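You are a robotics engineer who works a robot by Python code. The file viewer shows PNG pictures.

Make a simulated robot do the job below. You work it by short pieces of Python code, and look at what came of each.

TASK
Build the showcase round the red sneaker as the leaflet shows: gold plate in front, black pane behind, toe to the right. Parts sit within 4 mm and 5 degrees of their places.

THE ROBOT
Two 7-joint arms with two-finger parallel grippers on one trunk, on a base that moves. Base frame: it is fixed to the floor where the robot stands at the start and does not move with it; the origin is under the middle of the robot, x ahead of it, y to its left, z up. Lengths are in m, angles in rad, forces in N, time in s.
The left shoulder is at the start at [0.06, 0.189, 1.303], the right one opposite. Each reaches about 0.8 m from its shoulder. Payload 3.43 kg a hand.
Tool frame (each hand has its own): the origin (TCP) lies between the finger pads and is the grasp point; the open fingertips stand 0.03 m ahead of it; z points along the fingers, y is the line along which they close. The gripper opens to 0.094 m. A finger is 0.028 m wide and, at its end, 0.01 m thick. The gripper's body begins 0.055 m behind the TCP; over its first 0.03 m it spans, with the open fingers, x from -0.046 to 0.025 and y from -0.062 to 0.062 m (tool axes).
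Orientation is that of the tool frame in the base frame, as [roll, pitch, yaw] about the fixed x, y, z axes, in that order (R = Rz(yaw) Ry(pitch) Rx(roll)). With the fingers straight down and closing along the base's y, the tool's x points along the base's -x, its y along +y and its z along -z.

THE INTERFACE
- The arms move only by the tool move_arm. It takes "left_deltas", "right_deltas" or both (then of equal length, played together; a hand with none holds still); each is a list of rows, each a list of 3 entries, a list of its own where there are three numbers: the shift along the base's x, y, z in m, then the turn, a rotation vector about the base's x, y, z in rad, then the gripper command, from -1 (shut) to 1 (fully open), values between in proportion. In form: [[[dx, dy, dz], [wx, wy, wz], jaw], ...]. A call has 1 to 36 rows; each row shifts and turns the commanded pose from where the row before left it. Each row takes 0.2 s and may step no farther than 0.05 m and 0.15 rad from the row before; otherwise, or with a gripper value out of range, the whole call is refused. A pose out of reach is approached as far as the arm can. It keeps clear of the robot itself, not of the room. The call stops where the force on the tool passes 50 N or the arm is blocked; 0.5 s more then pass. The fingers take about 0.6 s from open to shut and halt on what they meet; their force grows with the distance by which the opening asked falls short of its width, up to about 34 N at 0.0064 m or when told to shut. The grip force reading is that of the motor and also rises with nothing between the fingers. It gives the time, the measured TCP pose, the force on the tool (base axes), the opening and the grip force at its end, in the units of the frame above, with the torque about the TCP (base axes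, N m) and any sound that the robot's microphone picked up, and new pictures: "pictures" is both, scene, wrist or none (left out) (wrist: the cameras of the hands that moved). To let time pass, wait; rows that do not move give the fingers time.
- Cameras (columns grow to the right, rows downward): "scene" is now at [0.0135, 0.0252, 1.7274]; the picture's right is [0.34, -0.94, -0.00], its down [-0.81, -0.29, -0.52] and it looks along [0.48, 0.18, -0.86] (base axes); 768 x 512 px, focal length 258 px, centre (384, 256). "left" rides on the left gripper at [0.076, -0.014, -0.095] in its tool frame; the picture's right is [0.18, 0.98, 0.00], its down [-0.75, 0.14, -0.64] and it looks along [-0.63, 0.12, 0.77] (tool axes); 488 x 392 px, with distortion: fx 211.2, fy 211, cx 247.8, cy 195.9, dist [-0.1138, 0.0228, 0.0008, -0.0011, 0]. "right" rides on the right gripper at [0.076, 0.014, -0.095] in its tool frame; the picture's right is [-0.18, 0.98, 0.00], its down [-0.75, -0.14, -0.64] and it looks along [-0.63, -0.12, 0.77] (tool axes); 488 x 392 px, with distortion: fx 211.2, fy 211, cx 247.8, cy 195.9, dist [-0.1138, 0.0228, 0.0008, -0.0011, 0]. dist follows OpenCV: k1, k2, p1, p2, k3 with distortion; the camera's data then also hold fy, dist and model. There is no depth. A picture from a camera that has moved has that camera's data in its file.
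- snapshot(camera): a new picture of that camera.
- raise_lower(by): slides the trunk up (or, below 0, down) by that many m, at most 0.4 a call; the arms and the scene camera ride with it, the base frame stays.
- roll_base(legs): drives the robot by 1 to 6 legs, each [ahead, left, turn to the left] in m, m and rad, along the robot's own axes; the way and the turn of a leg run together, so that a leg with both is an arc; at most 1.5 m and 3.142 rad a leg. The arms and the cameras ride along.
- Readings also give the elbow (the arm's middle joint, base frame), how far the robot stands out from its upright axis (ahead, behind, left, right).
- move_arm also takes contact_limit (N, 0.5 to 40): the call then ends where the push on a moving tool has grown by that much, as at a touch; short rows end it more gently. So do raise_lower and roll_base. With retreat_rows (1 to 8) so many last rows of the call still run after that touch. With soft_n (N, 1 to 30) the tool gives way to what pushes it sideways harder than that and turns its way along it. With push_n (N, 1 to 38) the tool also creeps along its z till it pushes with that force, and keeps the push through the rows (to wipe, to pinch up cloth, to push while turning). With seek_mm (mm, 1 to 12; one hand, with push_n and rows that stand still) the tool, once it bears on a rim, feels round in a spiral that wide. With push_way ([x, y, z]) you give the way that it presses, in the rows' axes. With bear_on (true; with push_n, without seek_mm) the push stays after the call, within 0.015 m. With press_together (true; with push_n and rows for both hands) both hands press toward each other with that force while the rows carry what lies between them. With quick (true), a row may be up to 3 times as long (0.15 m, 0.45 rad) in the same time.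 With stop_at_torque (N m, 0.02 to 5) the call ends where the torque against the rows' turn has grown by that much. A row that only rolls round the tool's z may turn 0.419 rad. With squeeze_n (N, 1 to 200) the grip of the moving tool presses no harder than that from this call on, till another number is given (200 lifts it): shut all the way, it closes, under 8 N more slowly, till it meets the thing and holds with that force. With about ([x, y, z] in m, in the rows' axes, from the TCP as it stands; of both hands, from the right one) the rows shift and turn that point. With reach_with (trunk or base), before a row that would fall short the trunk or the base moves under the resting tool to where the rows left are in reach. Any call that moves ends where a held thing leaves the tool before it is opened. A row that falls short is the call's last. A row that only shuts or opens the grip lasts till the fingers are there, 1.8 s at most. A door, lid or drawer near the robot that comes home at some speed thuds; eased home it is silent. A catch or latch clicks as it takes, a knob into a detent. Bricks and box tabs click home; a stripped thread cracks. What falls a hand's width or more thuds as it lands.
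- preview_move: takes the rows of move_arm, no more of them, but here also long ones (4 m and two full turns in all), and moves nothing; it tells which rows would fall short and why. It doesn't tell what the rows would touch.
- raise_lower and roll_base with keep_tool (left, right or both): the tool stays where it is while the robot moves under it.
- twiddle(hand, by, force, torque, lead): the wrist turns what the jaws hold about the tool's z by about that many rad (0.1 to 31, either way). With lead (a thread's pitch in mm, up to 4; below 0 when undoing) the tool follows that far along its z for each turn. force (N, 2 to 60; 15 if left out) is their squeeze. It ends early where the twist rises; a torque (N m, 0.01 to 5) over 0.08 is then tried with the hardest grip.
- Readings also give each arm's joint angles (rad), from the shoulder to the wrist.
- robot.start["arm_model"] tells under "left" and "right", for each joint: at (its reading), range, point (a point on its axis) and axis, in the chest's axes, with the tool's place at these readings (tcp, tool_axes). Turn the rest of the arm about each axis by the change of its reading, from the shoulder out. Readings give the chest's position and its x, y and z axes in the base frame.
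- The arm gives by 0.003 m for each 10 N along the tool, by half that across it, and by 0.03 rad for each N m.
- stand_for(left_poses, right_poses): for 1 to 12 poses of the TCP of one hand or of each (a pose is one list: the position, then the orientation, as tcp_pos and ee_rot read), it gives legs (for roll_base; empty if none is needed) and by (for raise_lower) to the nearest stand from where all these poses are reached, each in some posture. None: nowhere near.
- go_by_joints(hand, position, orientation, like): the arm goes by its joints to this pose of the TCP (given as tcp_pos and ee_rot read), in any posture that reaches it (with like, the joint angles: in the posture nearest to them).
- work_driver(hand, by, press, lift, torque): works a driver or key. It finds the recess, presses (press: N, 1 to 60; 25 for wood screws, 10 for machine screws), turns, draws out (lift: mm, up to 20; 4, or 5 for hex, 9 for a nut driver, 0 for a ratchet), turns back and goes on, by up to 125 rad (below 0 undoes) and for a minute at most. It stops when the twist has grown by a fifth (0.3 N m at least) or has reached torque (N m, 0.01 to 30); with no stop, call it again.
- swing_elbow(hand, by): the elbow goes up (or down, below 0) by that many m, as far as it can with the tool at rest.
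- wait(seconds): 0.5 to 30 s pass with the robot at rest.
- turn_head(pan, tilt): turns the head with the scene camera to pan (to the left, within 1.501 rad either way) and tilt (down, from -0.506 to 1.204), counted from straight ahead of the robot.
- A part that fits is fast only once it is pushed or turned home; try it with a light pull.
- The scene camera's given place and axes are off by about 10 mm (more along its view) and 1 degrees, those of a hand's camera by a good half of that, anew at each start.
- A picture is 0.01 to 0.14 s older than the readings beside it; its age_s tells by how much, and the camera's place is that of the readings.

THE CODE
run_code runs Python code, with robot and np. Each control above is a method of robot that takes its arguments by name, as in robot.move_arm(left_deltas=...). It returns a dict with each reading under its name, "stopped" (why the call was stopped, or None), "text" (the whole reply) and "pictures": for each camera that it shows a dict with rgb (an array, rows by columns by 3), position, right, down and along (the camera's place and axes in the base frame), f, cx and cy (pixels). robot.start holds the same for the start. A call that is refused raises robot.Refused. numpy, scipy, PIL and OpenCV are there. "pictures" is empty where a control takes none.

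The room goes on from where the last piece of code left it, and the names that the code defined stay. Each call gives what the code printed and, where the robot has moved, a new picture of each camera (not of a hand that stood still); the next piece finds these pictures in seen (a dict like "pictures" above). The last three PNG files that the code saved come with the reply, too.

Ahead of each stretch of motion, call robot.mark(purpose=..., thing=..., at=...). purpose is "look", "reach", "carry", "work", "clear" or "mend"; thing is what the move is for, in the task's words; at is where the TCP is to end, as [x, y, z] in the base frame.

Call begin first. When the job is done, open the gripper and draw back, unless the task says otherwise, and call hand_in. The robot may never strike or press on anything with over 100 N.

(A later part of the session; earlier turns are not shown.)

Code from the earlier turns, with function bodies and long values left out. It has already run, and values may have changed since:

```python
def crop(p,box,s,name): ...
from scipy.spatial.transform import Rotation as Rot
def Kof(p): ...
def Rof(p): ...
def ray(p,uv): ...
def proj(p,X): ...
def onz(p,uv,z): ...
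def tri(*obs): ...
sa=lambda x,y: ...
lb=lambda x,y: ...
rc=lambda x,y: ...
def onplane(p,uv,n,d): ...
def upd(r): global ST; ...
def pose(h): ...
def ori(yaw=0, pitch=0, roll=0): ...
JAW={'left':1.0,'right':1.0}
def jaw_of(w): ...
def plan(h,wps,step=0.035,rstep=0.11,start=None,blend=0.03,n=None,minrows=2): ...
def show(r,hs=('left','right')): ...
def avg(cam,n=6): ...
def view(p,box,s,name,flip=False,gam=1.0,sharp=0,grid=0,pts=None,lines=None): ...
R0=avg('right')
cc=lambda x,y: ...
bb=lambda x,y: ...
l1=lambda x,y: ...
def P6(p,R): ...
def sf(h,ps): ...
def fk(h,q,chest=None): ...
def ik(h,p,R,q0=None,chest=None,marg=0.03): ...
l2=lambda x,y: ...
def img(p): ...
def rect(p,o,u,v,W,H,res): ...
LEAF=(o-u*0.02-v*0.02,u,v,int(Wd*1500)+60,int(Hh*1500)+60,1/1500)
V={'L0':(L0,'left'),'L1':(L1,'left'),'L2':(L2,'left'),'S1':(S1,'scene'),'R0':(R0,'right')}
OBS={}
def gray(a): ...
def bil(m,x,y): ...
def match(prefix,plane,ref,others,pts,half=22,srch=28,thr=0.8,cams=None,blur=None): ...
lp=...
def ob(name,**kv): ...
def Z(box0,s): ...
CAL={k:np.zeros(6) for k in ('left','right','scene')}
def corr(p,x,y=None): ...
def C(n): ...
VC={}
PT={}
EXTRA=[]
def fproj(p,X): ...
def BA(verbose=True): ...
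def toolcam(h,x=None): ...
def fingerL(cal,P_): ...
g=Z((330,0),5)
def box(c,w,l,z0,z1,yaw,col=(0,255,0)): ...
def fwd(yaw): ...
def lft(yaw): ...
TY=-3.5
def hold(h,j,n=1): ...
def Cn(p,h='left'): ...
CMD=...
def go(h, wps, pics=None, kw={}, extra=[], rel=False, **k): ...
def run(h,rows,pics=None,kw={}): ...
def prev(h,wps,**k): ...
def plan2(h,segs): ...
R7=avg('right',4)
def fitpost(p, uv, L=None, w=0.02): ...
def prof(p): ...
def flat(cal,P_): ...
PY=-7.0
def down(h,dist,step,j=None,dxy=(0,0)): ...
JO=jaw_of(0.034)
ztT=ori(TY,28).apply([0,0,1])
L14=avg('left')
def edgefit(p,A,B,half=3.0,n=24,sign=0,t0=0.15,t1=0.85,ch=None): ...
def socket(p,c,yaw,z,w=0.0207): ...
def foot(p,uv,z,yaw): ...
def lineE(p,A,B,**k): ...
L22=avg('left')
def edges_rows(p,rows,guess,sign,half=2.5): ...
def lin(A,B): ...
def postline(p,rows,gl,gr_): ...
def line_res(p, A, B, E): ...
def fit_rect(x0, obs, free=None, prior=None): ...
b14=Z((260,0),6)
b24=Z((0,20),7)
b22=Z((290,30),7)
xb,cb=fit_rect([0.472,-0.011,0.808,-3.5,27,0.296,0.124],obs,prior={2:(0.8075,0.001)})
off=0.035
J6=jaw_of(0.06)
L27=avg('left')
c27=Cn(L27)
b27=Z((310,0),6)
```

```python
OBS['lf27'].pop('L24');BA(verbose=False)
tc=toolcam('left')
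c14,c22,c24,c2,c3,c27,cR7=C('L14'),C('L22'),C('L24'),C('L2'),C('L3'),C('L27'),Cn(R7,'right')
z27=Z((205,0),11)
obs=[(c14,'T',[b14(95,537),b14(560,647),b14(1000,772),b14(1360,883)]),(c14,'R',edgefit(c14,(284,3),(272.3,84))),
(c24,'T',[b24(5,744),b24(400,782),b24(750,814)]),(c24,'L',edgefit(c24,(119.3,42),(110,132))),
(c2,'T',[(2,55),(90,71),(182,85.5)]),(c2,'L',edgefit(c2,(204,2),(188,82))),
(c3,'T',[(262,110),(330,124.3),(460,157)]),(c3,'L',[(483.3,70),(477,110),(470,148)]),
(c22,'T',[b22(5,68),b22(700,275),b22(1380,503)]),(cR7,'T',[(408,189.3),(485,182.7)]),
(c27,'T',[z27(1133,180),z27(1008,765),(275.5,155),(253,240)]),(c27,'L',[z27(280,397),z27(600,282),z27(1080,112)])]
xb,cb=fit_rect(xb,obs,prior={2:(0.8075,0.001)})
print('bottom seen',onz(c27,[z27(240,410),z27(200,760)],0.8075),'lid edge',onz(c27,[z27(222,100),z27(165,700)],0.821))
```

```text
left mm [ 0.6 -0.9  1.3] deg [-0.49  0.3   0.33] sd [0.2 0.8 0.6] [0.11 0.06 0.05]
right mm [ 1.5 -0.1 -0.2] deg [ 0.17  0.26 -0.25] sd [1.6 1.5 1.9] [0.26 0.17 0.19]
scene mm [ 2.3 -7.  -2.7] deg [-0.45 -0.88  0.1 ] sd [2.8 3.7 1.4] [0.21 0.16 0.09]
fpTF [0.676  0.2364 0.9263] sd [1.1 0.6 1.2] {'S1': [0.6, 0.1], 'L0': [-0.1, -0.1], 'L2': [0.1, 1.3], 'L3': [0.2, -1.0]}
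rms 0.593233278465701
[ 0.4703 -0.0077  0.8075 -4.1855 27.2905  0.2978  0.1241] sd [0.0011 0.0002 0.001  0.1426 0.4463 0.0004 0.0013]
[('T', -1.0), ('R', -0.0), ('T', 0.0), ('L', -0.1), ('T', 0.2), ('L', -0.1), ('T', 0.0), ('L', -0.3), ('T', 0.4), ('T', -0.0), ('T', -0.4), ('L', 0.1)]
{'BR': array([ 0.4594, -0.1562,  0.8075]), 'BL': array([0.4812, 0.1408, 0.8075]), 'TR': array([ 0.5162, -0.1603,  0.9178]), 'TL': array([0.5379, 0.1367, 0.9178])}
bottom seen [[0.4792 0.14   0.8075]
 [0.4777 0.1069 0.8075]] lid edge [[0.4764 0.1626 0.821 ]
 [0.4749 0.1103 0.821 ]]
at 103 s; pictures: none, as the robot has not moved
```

```python
BY=-4.15;Rb=ori(BY-90,-15)
topC=(cb['TL']+cb['TR'])/2;botC=(cb['BL']+cb['BR'])/2
gK=topC+off*lft(BY)-0.020*fwd(BY)+[0,0,-0.005]
eK=botC+off*lft(BY)+0.002*fwd(BY);eK[2]=gK[2];print(gK,eK)
r=go('left',[(gK,Rb,J6)],rel=True,step=0.012,kw=dict(contact_limit=6))
if not r['stopped']:
    r=go('left',[(eK,Rb,jaw_of(0.013))],rel=True,n=7,kw=dict(contact_limit=8))
L28=avg('left',4);R28=avg('right',4)
view(Cn(L28),(130,0,380,260),4,'a.png',sharp=0.5,gam=0.7,grid=10)
view(Cn(R28,'right'),(330,60,488,260),5,'b.png',sharp=0.5,gam=0.7,grid=10)
```

```text
[0.5096 0.0245 0.9128] [0.4748 0.0271 0.9128]
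t 106.4 stopped None
left pos [0.5104 0.0246 0.9131] rot [-179.62  -15.01   85.66] F [-0.7, -0.3, 0.3] T [-0.04, -0.01, -0.01] w 0.0599 g 0.1 
   q [-0.452, 1.508, -0.187, 1.258, -0.379, 0.7, -0.887] elb [0.3459, 0.0498, 1.3234]
t 108.3 stopped None
left pos [0.4742 0.0273 0.913 ] rot [180.02 -15.01  85.83] F [0.3, 0.3, 0.7] T [-0.01, 0.0, 0.02] w 0.0128 g 0.1 
   q [-0.48, 1.407, -0.124, 1.442, -0.459, 0.567, -0.756] elb [0.3422, 0.0432, 1.3453]
at 108 s; pictures: scene, left, a.png, b.png
```

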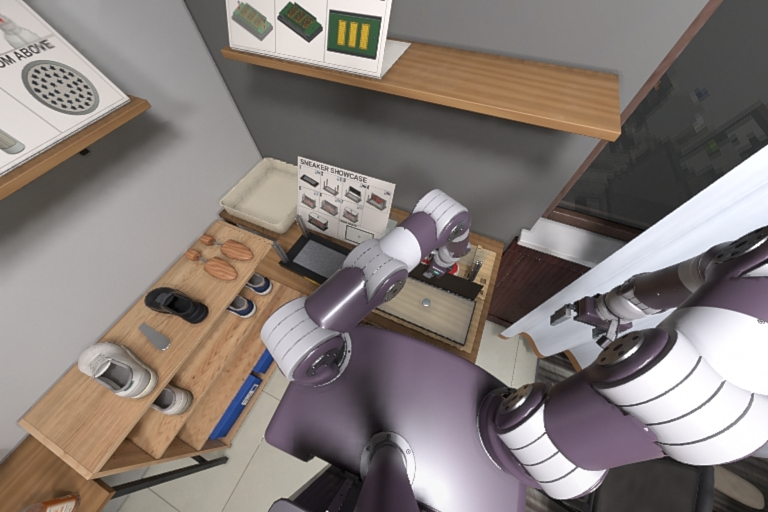

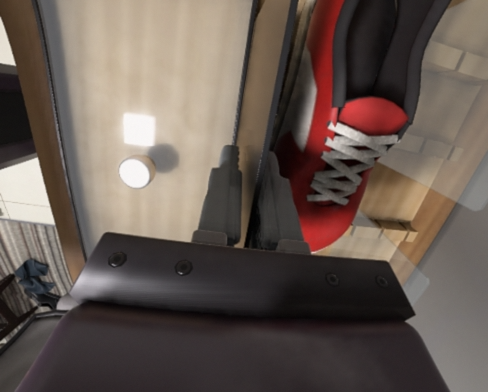

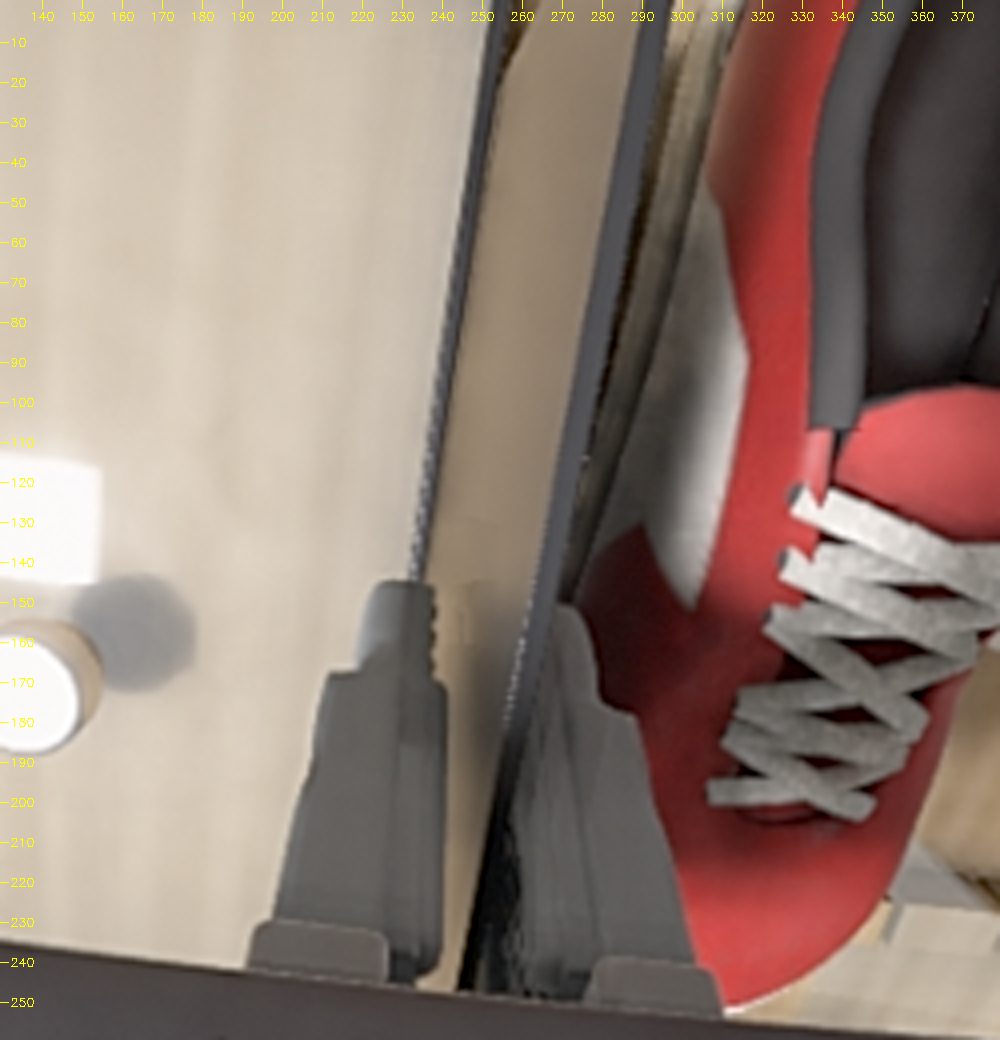

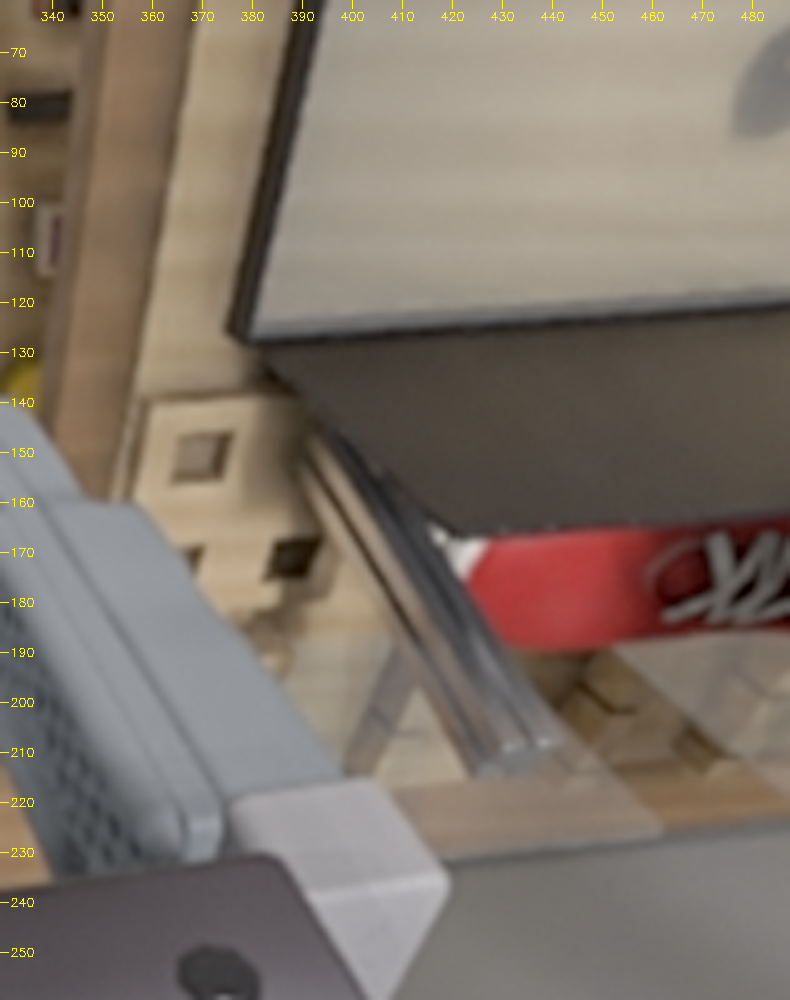

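```python
r=run('left',hold('left',-1,2))
L29=avg('left',4);R29=avg('right',4);K_grip=pose('left')
robot.mark(purpose='carry',thing='black pane',at=[0.46,0.53,1.10])
r=run('left',[[[0.0004,0,0.005],[0,0,0],-1.]]*5,kw=dict(contact_limit=8))
L30=avg('left',4);R30=avg('right',4)
view(Cn(L29),(220,0,320,260),4,'a.png',sharp=0.5,gam=0.7,grid=10)
view(Cn(L30),(220,0,320,260),4,'b.png',sharp=0.5,gam=0.7,grid=10)
view(Cn(R30,'right'),(350,90,488,230),7,'c.png',sharp=0.5,gam=0.7,grid=10)
```

```text
t 108.9 stopped None
left pos [0.4738 0.0269 0.9132] rot [-179.91  -14.95   85.66] F [-0.8, -1.0, 0.3] T [0.01, 0.05, -0.04] w 0.0068 g 33.8 
   q [-0.48, 1.407, -0.124, 1.44, -0.456, 0.571, -0.761] elb [0.3437, 0.0397, 1.3451]
left_mean force [-0.19, -0.03, 0.19]
right_mean force [0.03, -0.02, 0.16]
t 110.4 stopped None
left pos [0.4762 0.0274 0.9386] rot [179.97 -15.13  85.71] F [-0.1, 0.1, -1.8] T [0.06, -0.03, 0.0] w 0.0068 g 33.8 
   q [-0.48, 1.337, -0.126, 1.491, -0.445, 0.59, -0.773] elb [0.3383, 0.0403, 1.367]
at 110 s; pictures: scene, left, a.png, b.png, c.png
```

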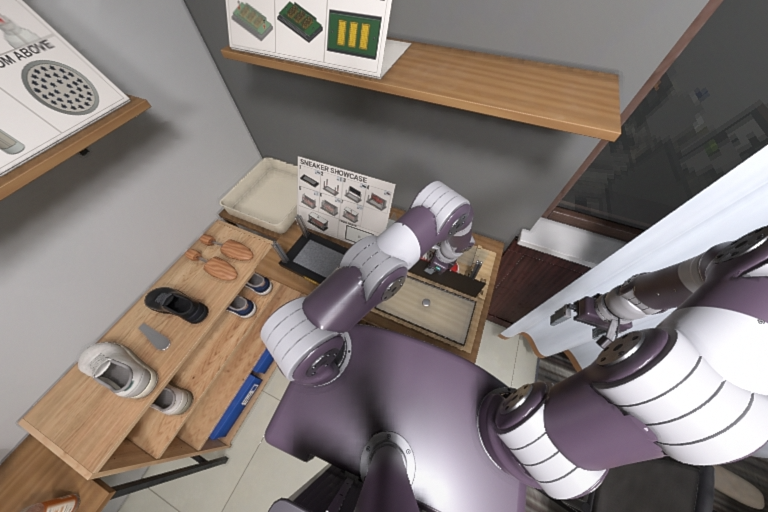

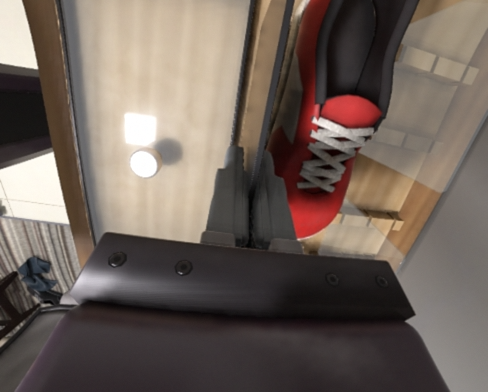

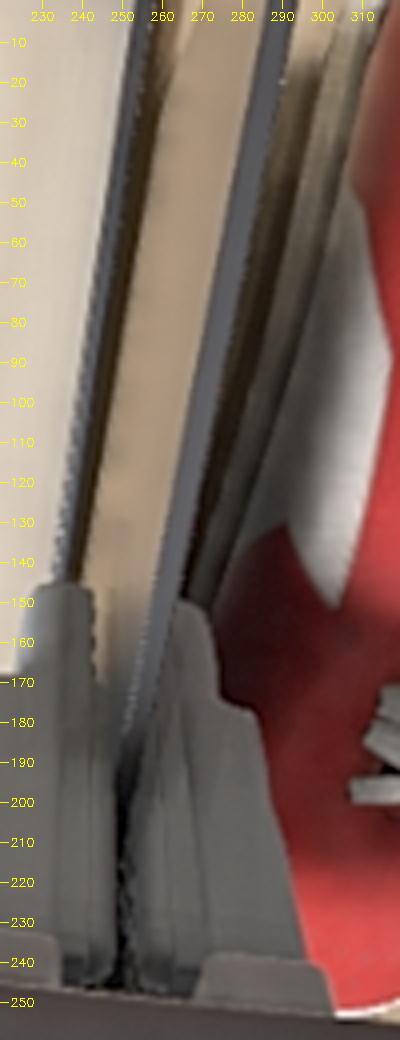

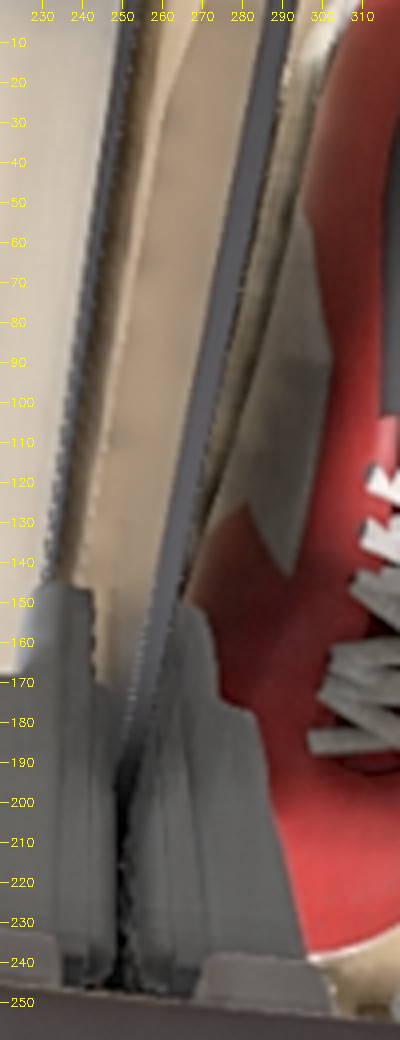

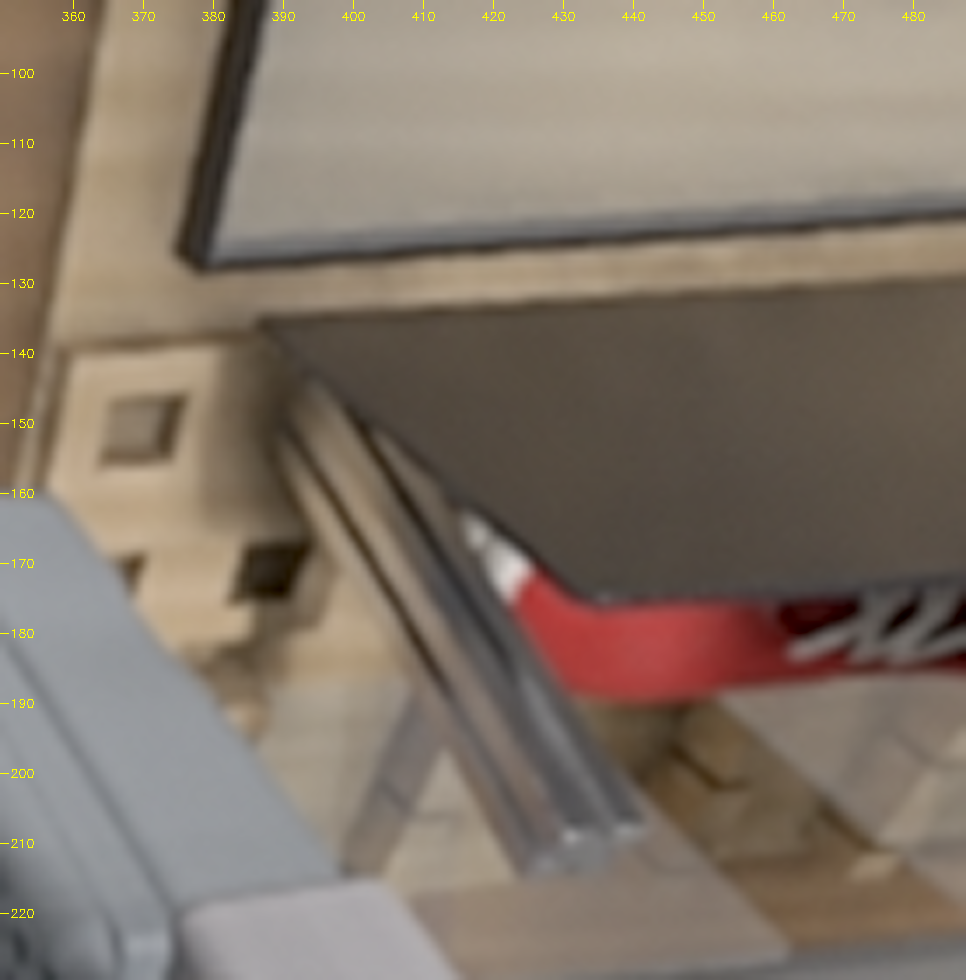

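```python
def go2(rowsL,rowsR,kw={}):
    n=max(len(rowsL),len(rowsR))
    rowsL=rowsL+hold('left',rowsL[-1][2] if rowsL else JAW['left'],n-len(rowsL));rowsR=rowsR+hold('right',rowsR[-1][2] if rowsR else JAW['right'],n-len(rowsR))
    if kw.get('preview'): print(n,robot.preview_move(left_deltas=rowsL,right_deltas=rowsR)['text']);return
    r=upd(robot.move_arm(left_deltas=rowsL,right_deltas=rowsR,**kw))
    for h,rows in (('left',rowsL),('right',rowsR)):
        JAW[h]=rows[-1][2];p,R=CMD[h]
        for w in rows: p=p+np.array(w[0]);R=Rot.from_rotvec(w[1])*R
        CMD[h]=pose(h) if r['stopped'] else (p,R)
    show(r);return r
CMD['left']=pose('left');CMD['right']=pose('right')
Rk=ori(PY-90,-15)
waitK=np.array([0.46,0.53,1.10])
rowsL=plan('left',[([0.47,0.03,1.085],None),([0.45,0.15,1.10],None),(waitK,Rk)],start=CMD['left'],step=0.03)
pC=np.array([0.5382,-0.1239,0.9505]);gC=pC-0.008*fwd(TY)+[0,0,0.005]
rowsR=hold('right',1.0,10)+plan('right',[([0.46,-0.20,1.045],ori(TY,22),jaw_of(0.05)),(gC-0.06*ztT,ori(TY,28),JO)],start=CMD['right'],step=0.03,rstep=0.08)
print(len(rowsL),len(rowsR))
go2(rowsL,rowsR,dict(preview=True))
r=go2(rowsL,rowsR)
L31=avg('left');R31=avg('right');S31=avg('scene')
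view(Cn(L31),(150,0,400,260),4,'a.png',sharp=0.5,gam=0.7,grid=10)
view(Cn(R31,'right'),(150,0,350,240),5,'b.png',sharp=0.5,gam=0.7,grid=10,lines=box(pC,0.02,0.02,0.818,0.9505,TY))
```

```text
23 21
23 every row is in reach
t 116.5 stopped None
left pos [0.4606 0.5296 1.0974] rot [-179.91  -14.84   83.31] F [0.3, 0.5, -1.1] T [0.06, 0.01, 0.0] w 0.0068 g 34.1 
   q [0.634, 0.993, -0.138, 1.536, -0.337, 0.599, -2.054] elb [0.284, 0.3514, 1.4743]
right pos [ 0.5006 -0.1199  1.0087] rot [-179.79   28.13  176.59] F [-0.6, -0.4, 0.3] T [0.0, 0.02, -0.04] w 0.0341 g 0.0 
   q [-0.211, 0.41, 1.065, 1.318, 0.803, -0.178, -0.555] elb [0.2805, -0.1415, 1.4345]
at 117 s; pictures: scene, right, left, a.png, b.png
```

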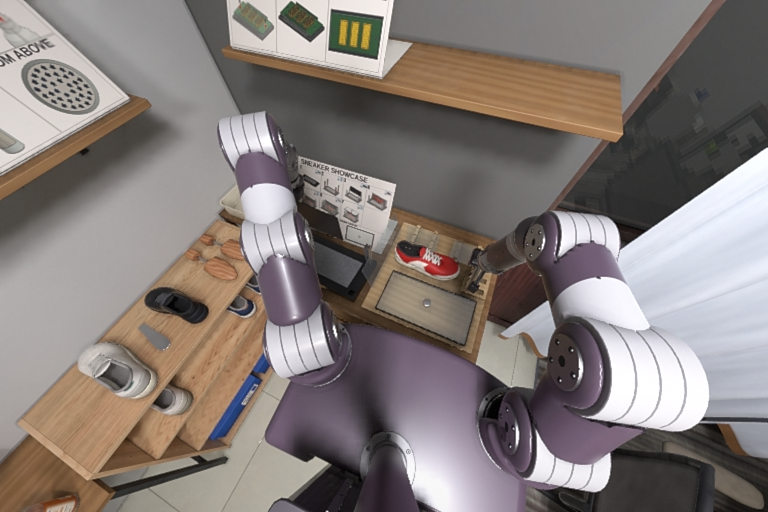

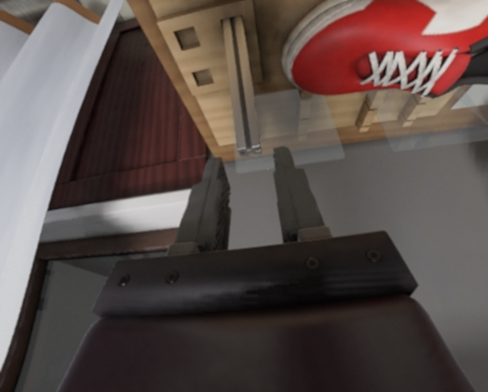

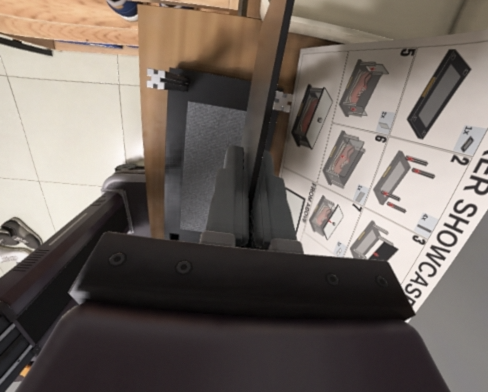

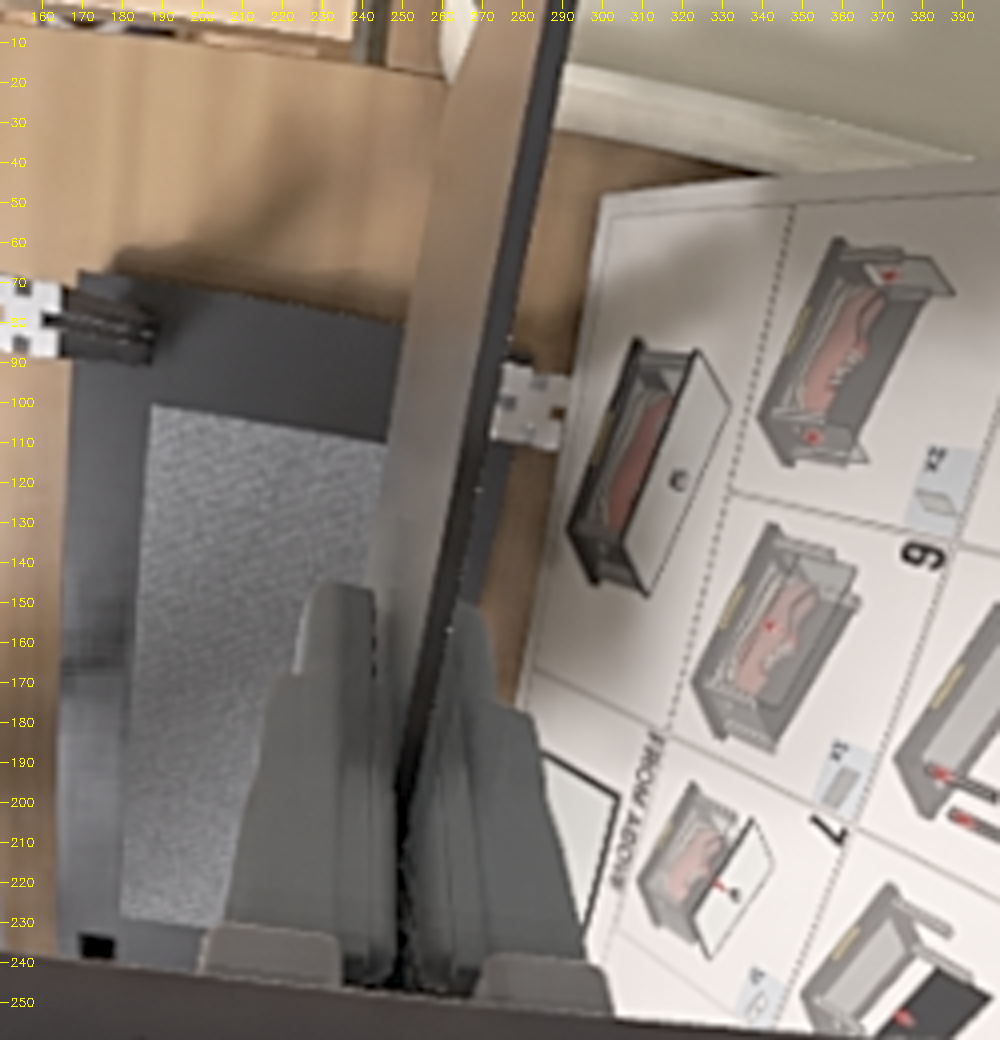

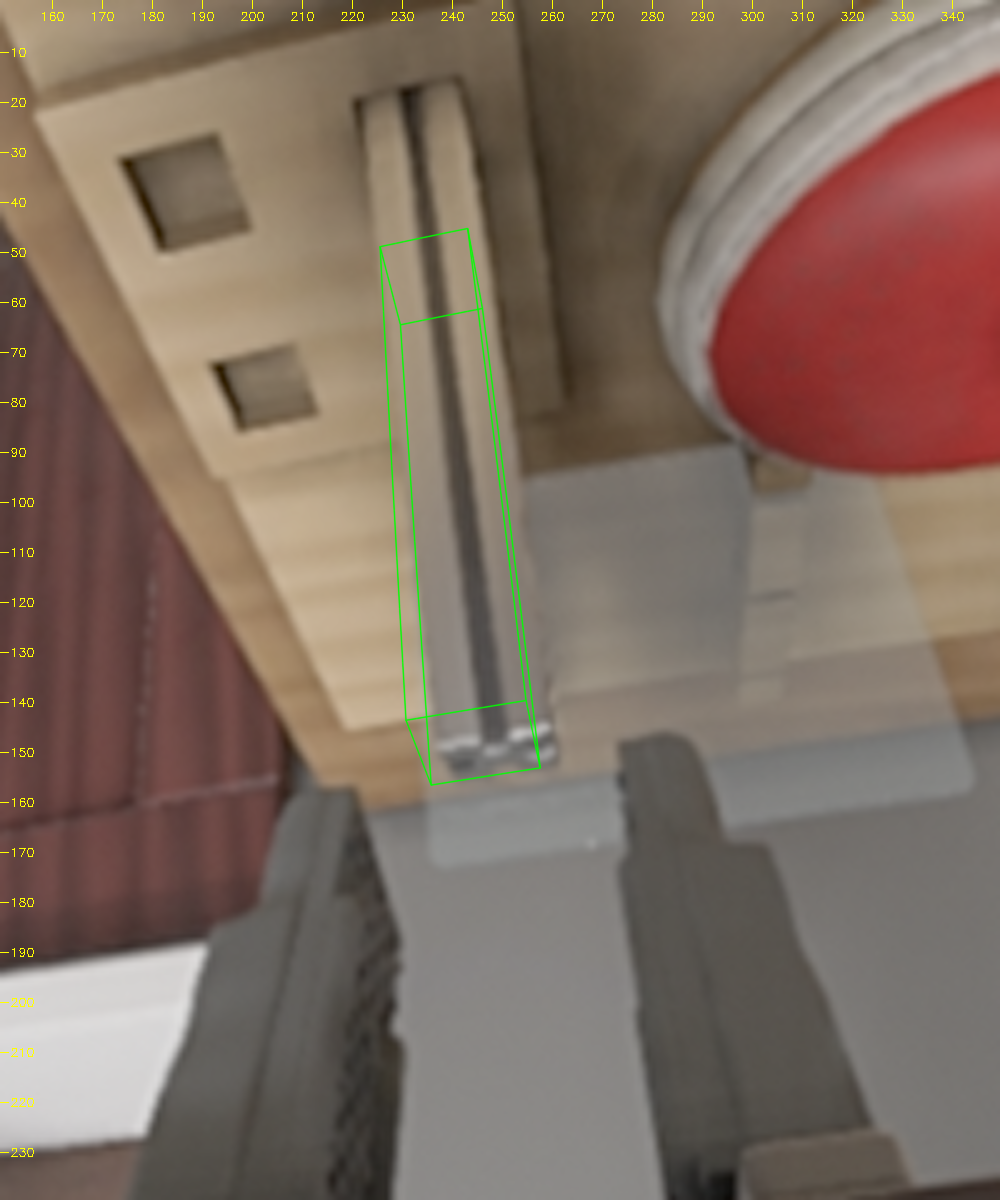

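```python
view(R0,(150,150,210,215),14,'a.png',sharp=0.5,gam=0.7,grid=5)
view(R0,(300,130,360,195),14,'b.png',sharp=0.5,gam=0.7,grid=5)
cR31=Cn(R31,'right')
view(cR31,(280,60,488,190),7,'c.png',sharp=0.7,gam=0.7,grid=10,pts=[PT[n] for n in ('rail1','rail2','rail3','rail4','trayFL','spL_TL','spL_TR')])
```

```text
at 117 s; pictures: a.png, b.png, c.png
```

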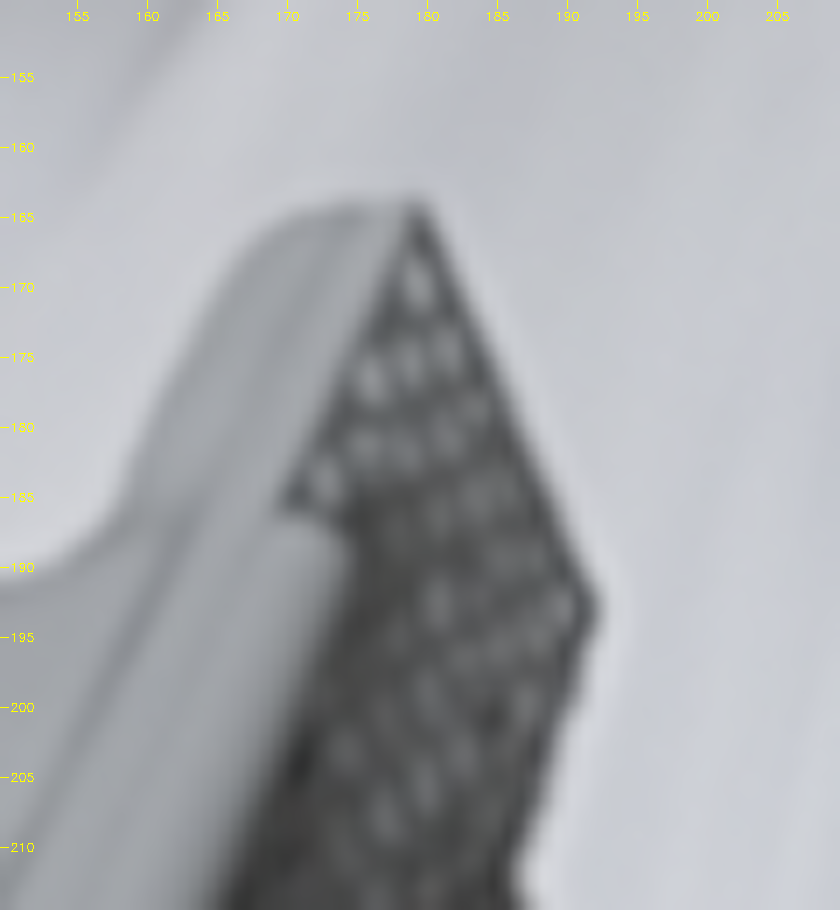

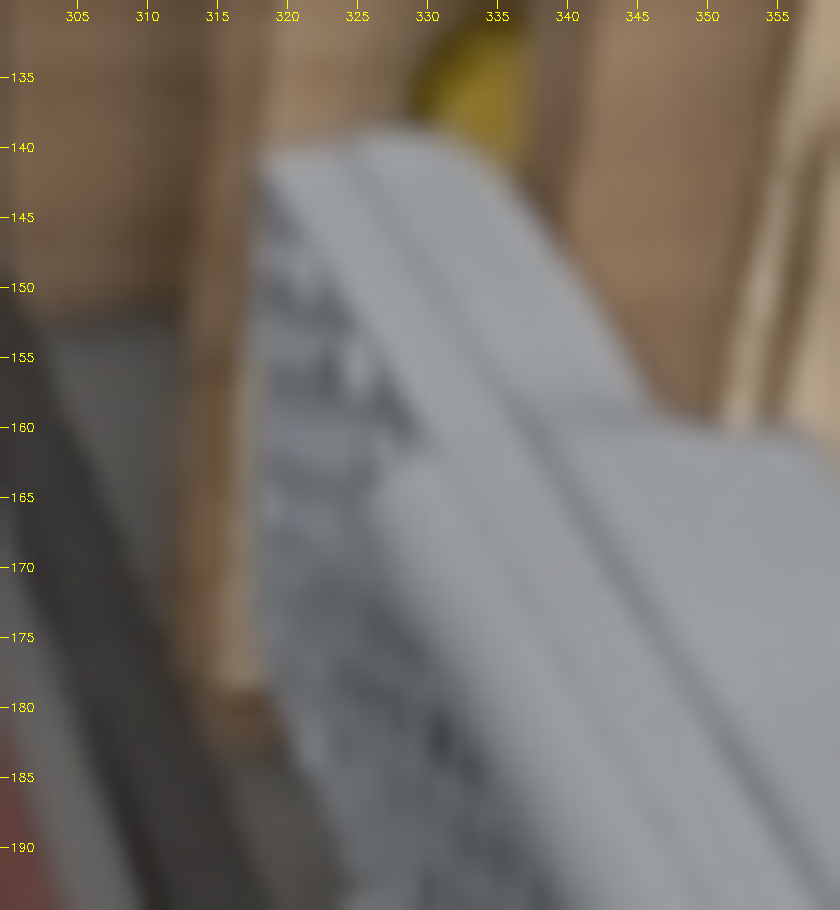

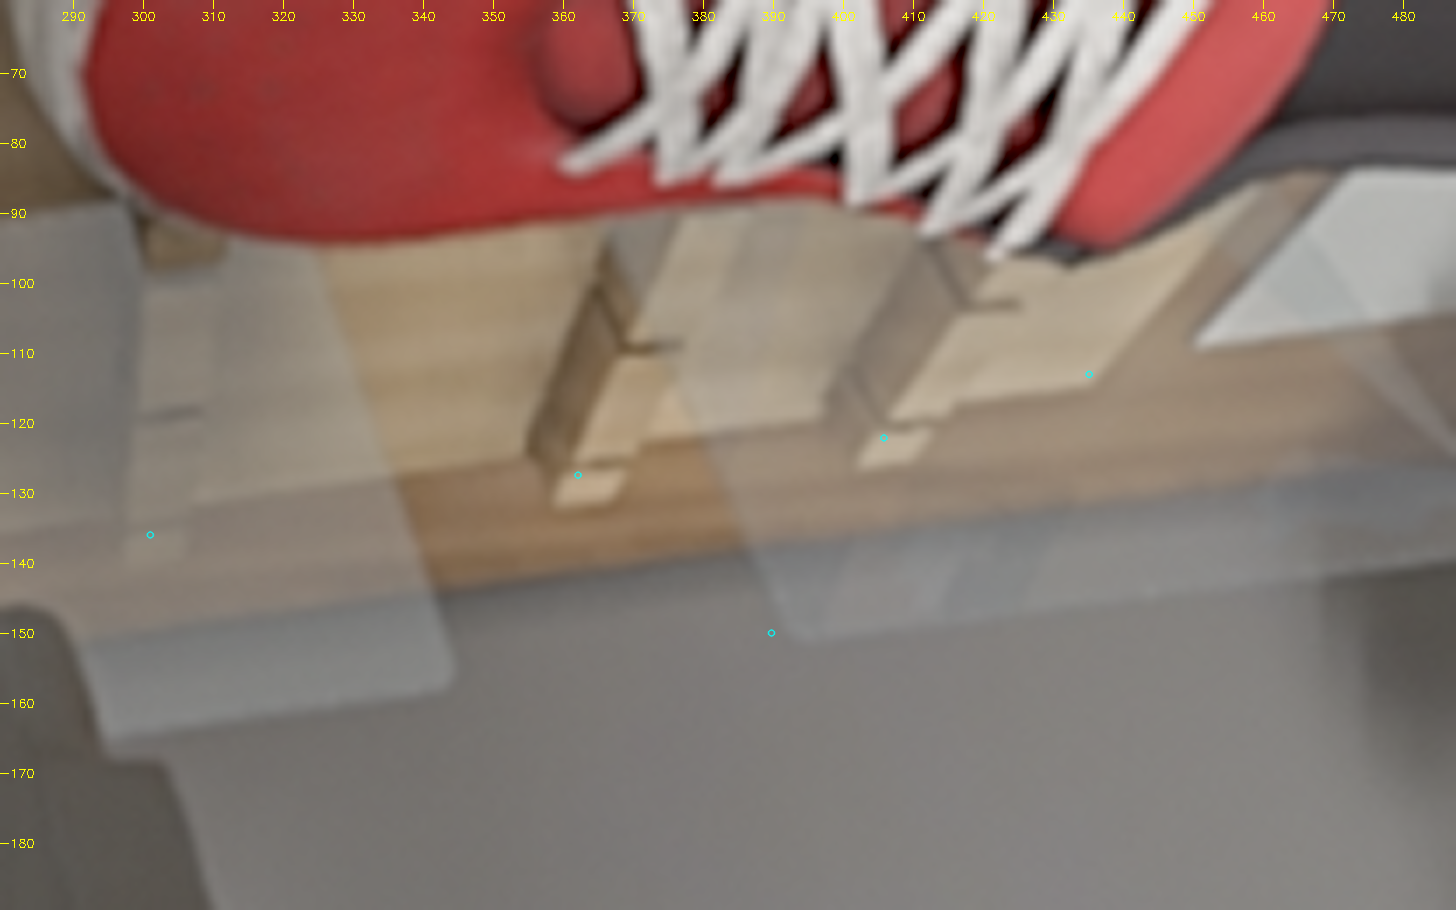

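```python
def fingerR(cal,P_):
    tc=toolcam('right',cal['right']);w=0.04705
    a=onplane(tc,(179.7,163.5),[0,1,0],-w);b=onplane(tc,(192.7,193.3),[0,1,0],-w)
    c=onplane(tc,(317.9,140.4),[0,1,0],w);d=onplane(tc,(317.3,172.5),[0,1,0],w)
    return np.r_[(a-c)[[0,2]]/0.0006,(b-d)[[0,2]]/0.002,((a[2]+b[2]+c[2]+d[2])/4-0.03)/0.0012,(a[0]+b[0]+c[0]+d[0])/4/0.0008]
EXTRA[:]=[fingerL,flat,fingerR]
V['R31']=(R31,'right');V['L31']=(L31,'left')
h=Z((280,60),7);k_=Z((150,0),5)
ob('rail1',R31=h(895,446));ob('rail2',R31=h(591,486));ob('rail3',R31=h(155,546));ob('trayFL',R31=h(1103,381));ob('spL_TR',R31=h(797,643));ob('trayFR',R31=k_(345,730))
ob('holeA1',R31=k_(118,158));ob('blockNR',R31=k_(33,118));ob('postC',R31=(249.2,149.3),L22=(256.3,98.7),L14=(310.3,150.5))
ob('leafFoot',R31=h(1194,348),L22=b22(978,836),L14=b14(1034,1000),L3=g(383,827))
ob('lace9',R31=h(992,257),L22=b22(1065,622),L14=b14(1130,900));ob('lace0',R31=h(565,166),L22=b22(698,358))
match('lf',LEAF,'L2',['L31'],lp,thr=0.9)
BA(verbose=False);print(fingerR(CAL,None),fingerL(CAL,None))
print({v:(np.round(VC[v][:3]*1e3,1).tolist(),np.round(np.degrees(VC[v][3:]),2).tolist()) for v in VC})
cR31=C('R31');tc=toolcam('left');tcR=toolcam('right')
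print('top',PT['postC'],'holeA1',PT['holeA1'],PT['sockFL'])
hb=onz(cR31,[k_(352,100),k_(462,77)],PT['holeA1'][2]);print('hole front edge',hb,hb.mean(0))
print('empty hole',onz(cR31,[k_(118,158),k_(218,134),k_(251,229),k_(162,251)],PT['holeA1'][2]))
```

```text
L31 19
left mm [ 0.4 -0.6  0.8] deg [-0.54  0.33  0.33] sd [0.2 0.6 0.5] [0.08 0.05 0.04]
right mm [-2.1  1.3 -2.3] deg [ 0.43  0.2  -0.17] sd [0.3 0.8 0.7] [0.16 0.09 0.09]
scene mm [ 1.7 -7.8 -4.4] deg [-0.48 -0.85  0.07] sd [2.7 3.7 1.2] [0.21 0.15 0.09]
fpTF [0.6758 0.2366 0.9271] sd [1.  0.6 1.1] {'S1': [0.6, 0.1], 'L0': [-0.1, -0.1], 'L2': [0.1, 1.3], 'L3': [0.2, -1.0]}
lace9 [0.5716 0.0619 0.8973] sd [1.5 1.7 1.6] {'R31': [0.0, -0.3], 'L22': [0.4, -0.3], 'L14': [-1.2, 1.8]}
lf32 [0.6218 0.3683 0.9675] sd [1.2 0.8 1.4] {'L2': [-0.4, 5.2], 'L31': [-1.0, -0.7]}
rms 0.9086759648035359
[-0.5832 -0.3347 -1.1192 -0.034  -0.059   1.5317] [-0.2034 -0.0476  1.1833  1.4012 -1.6079  1.5899]
{'L0': ([-0.0, -0.1, -0.1], [-0.02, -0.01, -0.0]), 'L1': ([0.5, 0.3, 0.3], [0.02, -0.04, 0.03]), 'L2': ([-0.3, 0.1, 0.0], [0.04, 0.03, 0.03]), 'S1': ([0.0, -0.0, 0.0], [0.0, 0.0, 0.0]), 'R0': ([0.2, 0.5, 0.3], [0.08, -0.05, 0.06]), 'L3': ([0.1, -0.1, 0.1], [-0.03, 0.03, 0.1]), 'L4': ([0.0, 0.0, 0.0], [-0.0, 0.0, 0.0]), 'L7': ([-0.3, -0.1, -0.8], [0.02, 0.09, -0.05]), 'L18': ([-0.1, -0.1, -0.1], [-0.0, 0.02, -0.01]), 'L24': ([0.1, 0.1, 1.1], [-0.03, -0.1, -0.04]), 'L27': ([0.4, -0.1, 0.4], [-0.02, -0.04, 0.04]), 'L14': ([0.4, -0.3, -0.1], [0.01, -0.01, -0.02]), 'L22': ([-0.6, -0.0, -0.5], [-0.01, -0.01, -0.06]), 'R31': ([-0.3, -0.1, -0.5], [-0.03, 0.08, -0.06]), 'L31': ([0.0, -0.1, -0.0], [0.0, -0.02, -0.01])}
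top [ 0.5392 -0.1242  0.9502] holeA1 [ 0.4896 -0.1826  0.8181] [0.5066 0.5788 0.8245]
hole front edge [[ 0.4929 -0.1326  0.8181]
 [ 0.4946 -0.1102  0.8181]] [ 0.4938 -0.1214  0.8181]
empty hole [[ 0.4897 -0.1824  0.8181]
 [ 0.4914 -0.1608  0.8181]
 [ 0.512  -0.1624  0.8181]
 [ 0.5107 -0.1832  0.8181]]
at 117 s; pictures: none, as the robot has not moved
```

```python
OBS['lf32'].pop('L31');OBS['lace9'].pop('L14');BA(verbose=False);tc=toolcam('left');tcR=toolcam('right')
pC=PT['postC'].copy();leanC=14.3
upC=np.sin(np.radians(leanC))*fwd(TY)+np.cos(np.radians(leanC))*np.array([0,0,1.]);fC=np.cos(np.radians(leanC))*fwd(TY)-np.sin(np.radians(leanC))*np.array([0,0,1.])
gC=pC-0.008*fC+0.0055*upC;RC=ori(TY,28-leanC)
def postbox(top,up,f,L=0.146,col=(0,255,0)):
    l=np.cross(up,f);q=[top+a*0.01*f+b*0.01*l for a,b in ((-1,-1),(1,-1),(1,1),(-1,1))]
    return [(q+q[:1],col),([p-L*up for p in q+q[:1]],col)]+[([p,p-L*up],col) for p in q]
robot.mark(purpose='reach',thing='fourth post',at=gC.tolist())
r=go('right',[(gC-0.03*RC.apply([0,0,1]),RC,JO),(gC,None,None)],rel=True,step=0.016,rstep=0.07,blend=0.008)
print(gC)
R32=avg('right')
view(Cn(R32,'right'),(180,0,320,240),5,'a.png',sharp=0.5,gam=0.8,grid=10,lines=postbox(pC,upC,fC))
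```

```text
left mm [ 0.5 -0.8  0.7] deg [-0.59  0.33  0.32] sd [0.2 0.6 0.5] [0.08 0.05 0.04]
right mm [-2.1  1.3 -2.1] deg [ 0.44  0.21 -0.15] sd [0.3 0.8 0.7] [0.15 0.1  0.09]
scene mm [ 1.5 -7.2 -4.3] deg [-0.44 -0.85  0.06] sd [2.7 3.7 1.2] [0.21 0.15 0.09]
fpTF [0.6757 0.2366 0.9272] sd [1.  0.6 1.1] {'S1': [0.6, 0.1], 'L0': [-0.1, -0.1], 'L2': [0.1, 1.3], 'L3': [0.2, -1.0]}
rms 0.6543550229321423
t 119.5 stopped None
right pos [ 0.532  -0.1243  0.9578] rot [179.91  13.58 176.53] F [-0.2, 0.5, -0.3] T [-0.01, -0.01, 0.03] w 0.0341 g 0.1 
   q [-0.154, 1.159, -0.019, 1.665, 2.702, -0.112, -2.496] elb [0.3604, -0.1422, 1.4008]
[ 0.5327 -0.1238  0.9574]
at 119 s; pictures: scene, right, a.png
```

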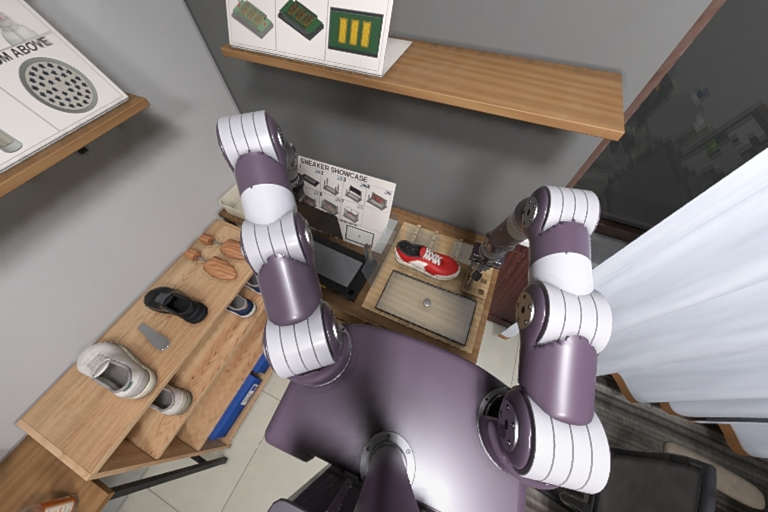

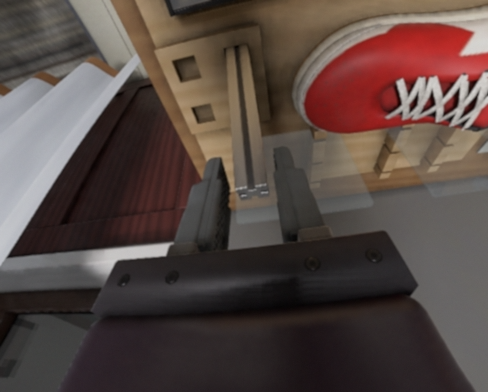

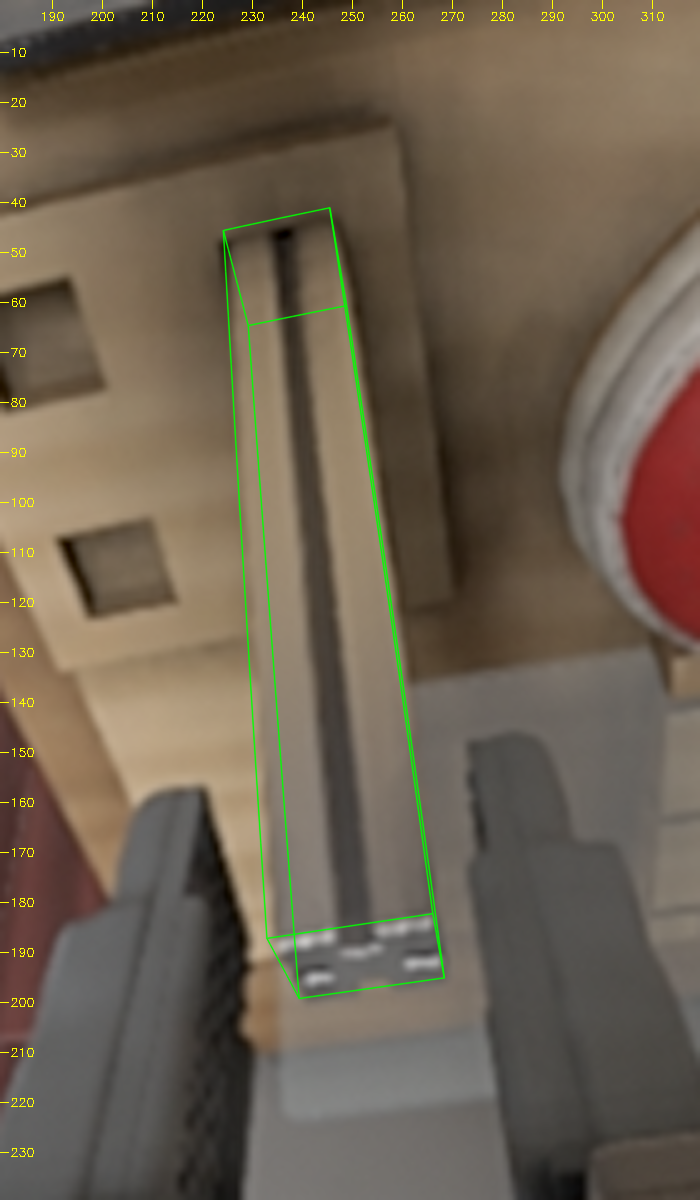

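```python
r=run('right',[[[0,0.0003,0],[0,0,0],jaw_of(0.027)]]+hold('right',-1,2))
C_grip=pose('right')
zp=0.8240
sNR=np.array([0.3260,0.2872,zp]);RY=PY+90;RN=ori(RY,28)
look4=sNR-0.04*fwd(RY)+0.03*lft(RY)+[0,0,0.185]
g0=CMD['right'][0]
rows=plan2('right',[([(g0+0.02*upC,None)],dict(step=0.007,n=4)),([(g0+0.02*upC+[-0.015,0,0.055],ori(TY,20)),([0.42,-0.08,1.05],ori(20,28)),([0.32,0.10,1.045],ori(62,28)),(look4,RN)],dict(step=0.03,rstep=0.1))])
print(len(rows));pv=robot.preview_move(right_deltas=rows);print(pv['text'])
```

```text
t 121.2 stopped None
right pos [ 0.5333 -0.123   0.9586] rot [-179.97   13.69  176.53] F [0.5, -1.0, -0.4] T [-0.2, -0.19, -0.01] w 0.0194 g 33.7 
   q [-0.159, 1.155, -0.016, 1.662, 2.683, -0.115, -2.471] elb [0.3584, -0.1435, 1.4045]
left_mean force [-0.16, 0.08, -1.53]
right_mean force [0.31, -0.6, 0.44]
24
every row is in reach
at 121 s; pictures: scene, right
```

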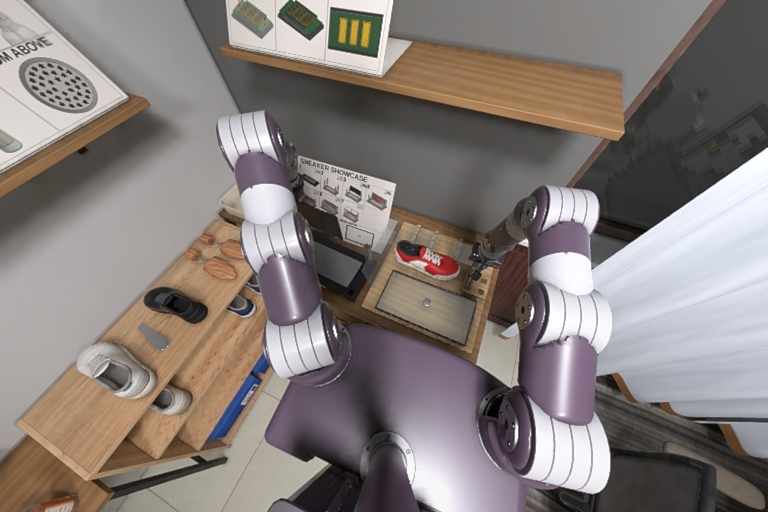

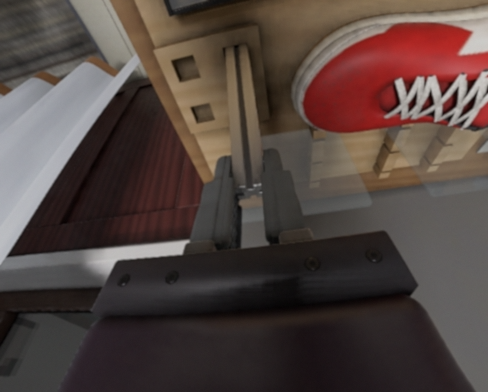

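```python
robot.mark(purpose='carry',thing='fourth post',at=[0.325,0.278,0.955])
rows=[[[-0.0022,-0.0012,0.0005],[0,0,0],-1.]]+[[(0.003*upC+[-0.0003,0,0]).tolist(),[0,0,0],-1.]]*6
r=run('right',rows,kw=dict(contact_limit=6))
R33=avg('right',4)
view(R33,(180,0,320,240),5,'a.png',sharp=0.5,gam=0.8,grid=10)
```

```text
t 123.0 stopped None
right pos [ 0.5319 -0.1241  0.9752] rot [-179.97   13.46  176.53] F [0.7, -0.2, -0.5] T [0.02, -0.01, -0.01] w 0.0194 g 34.1 
   q [-0.155, 1.119, -0.04, 1.705, 2.763, -0.134, -2.557] elb [0.3549, -0.1405, 1.4188]
at 123 s; pictures: scene, right, a.png
```

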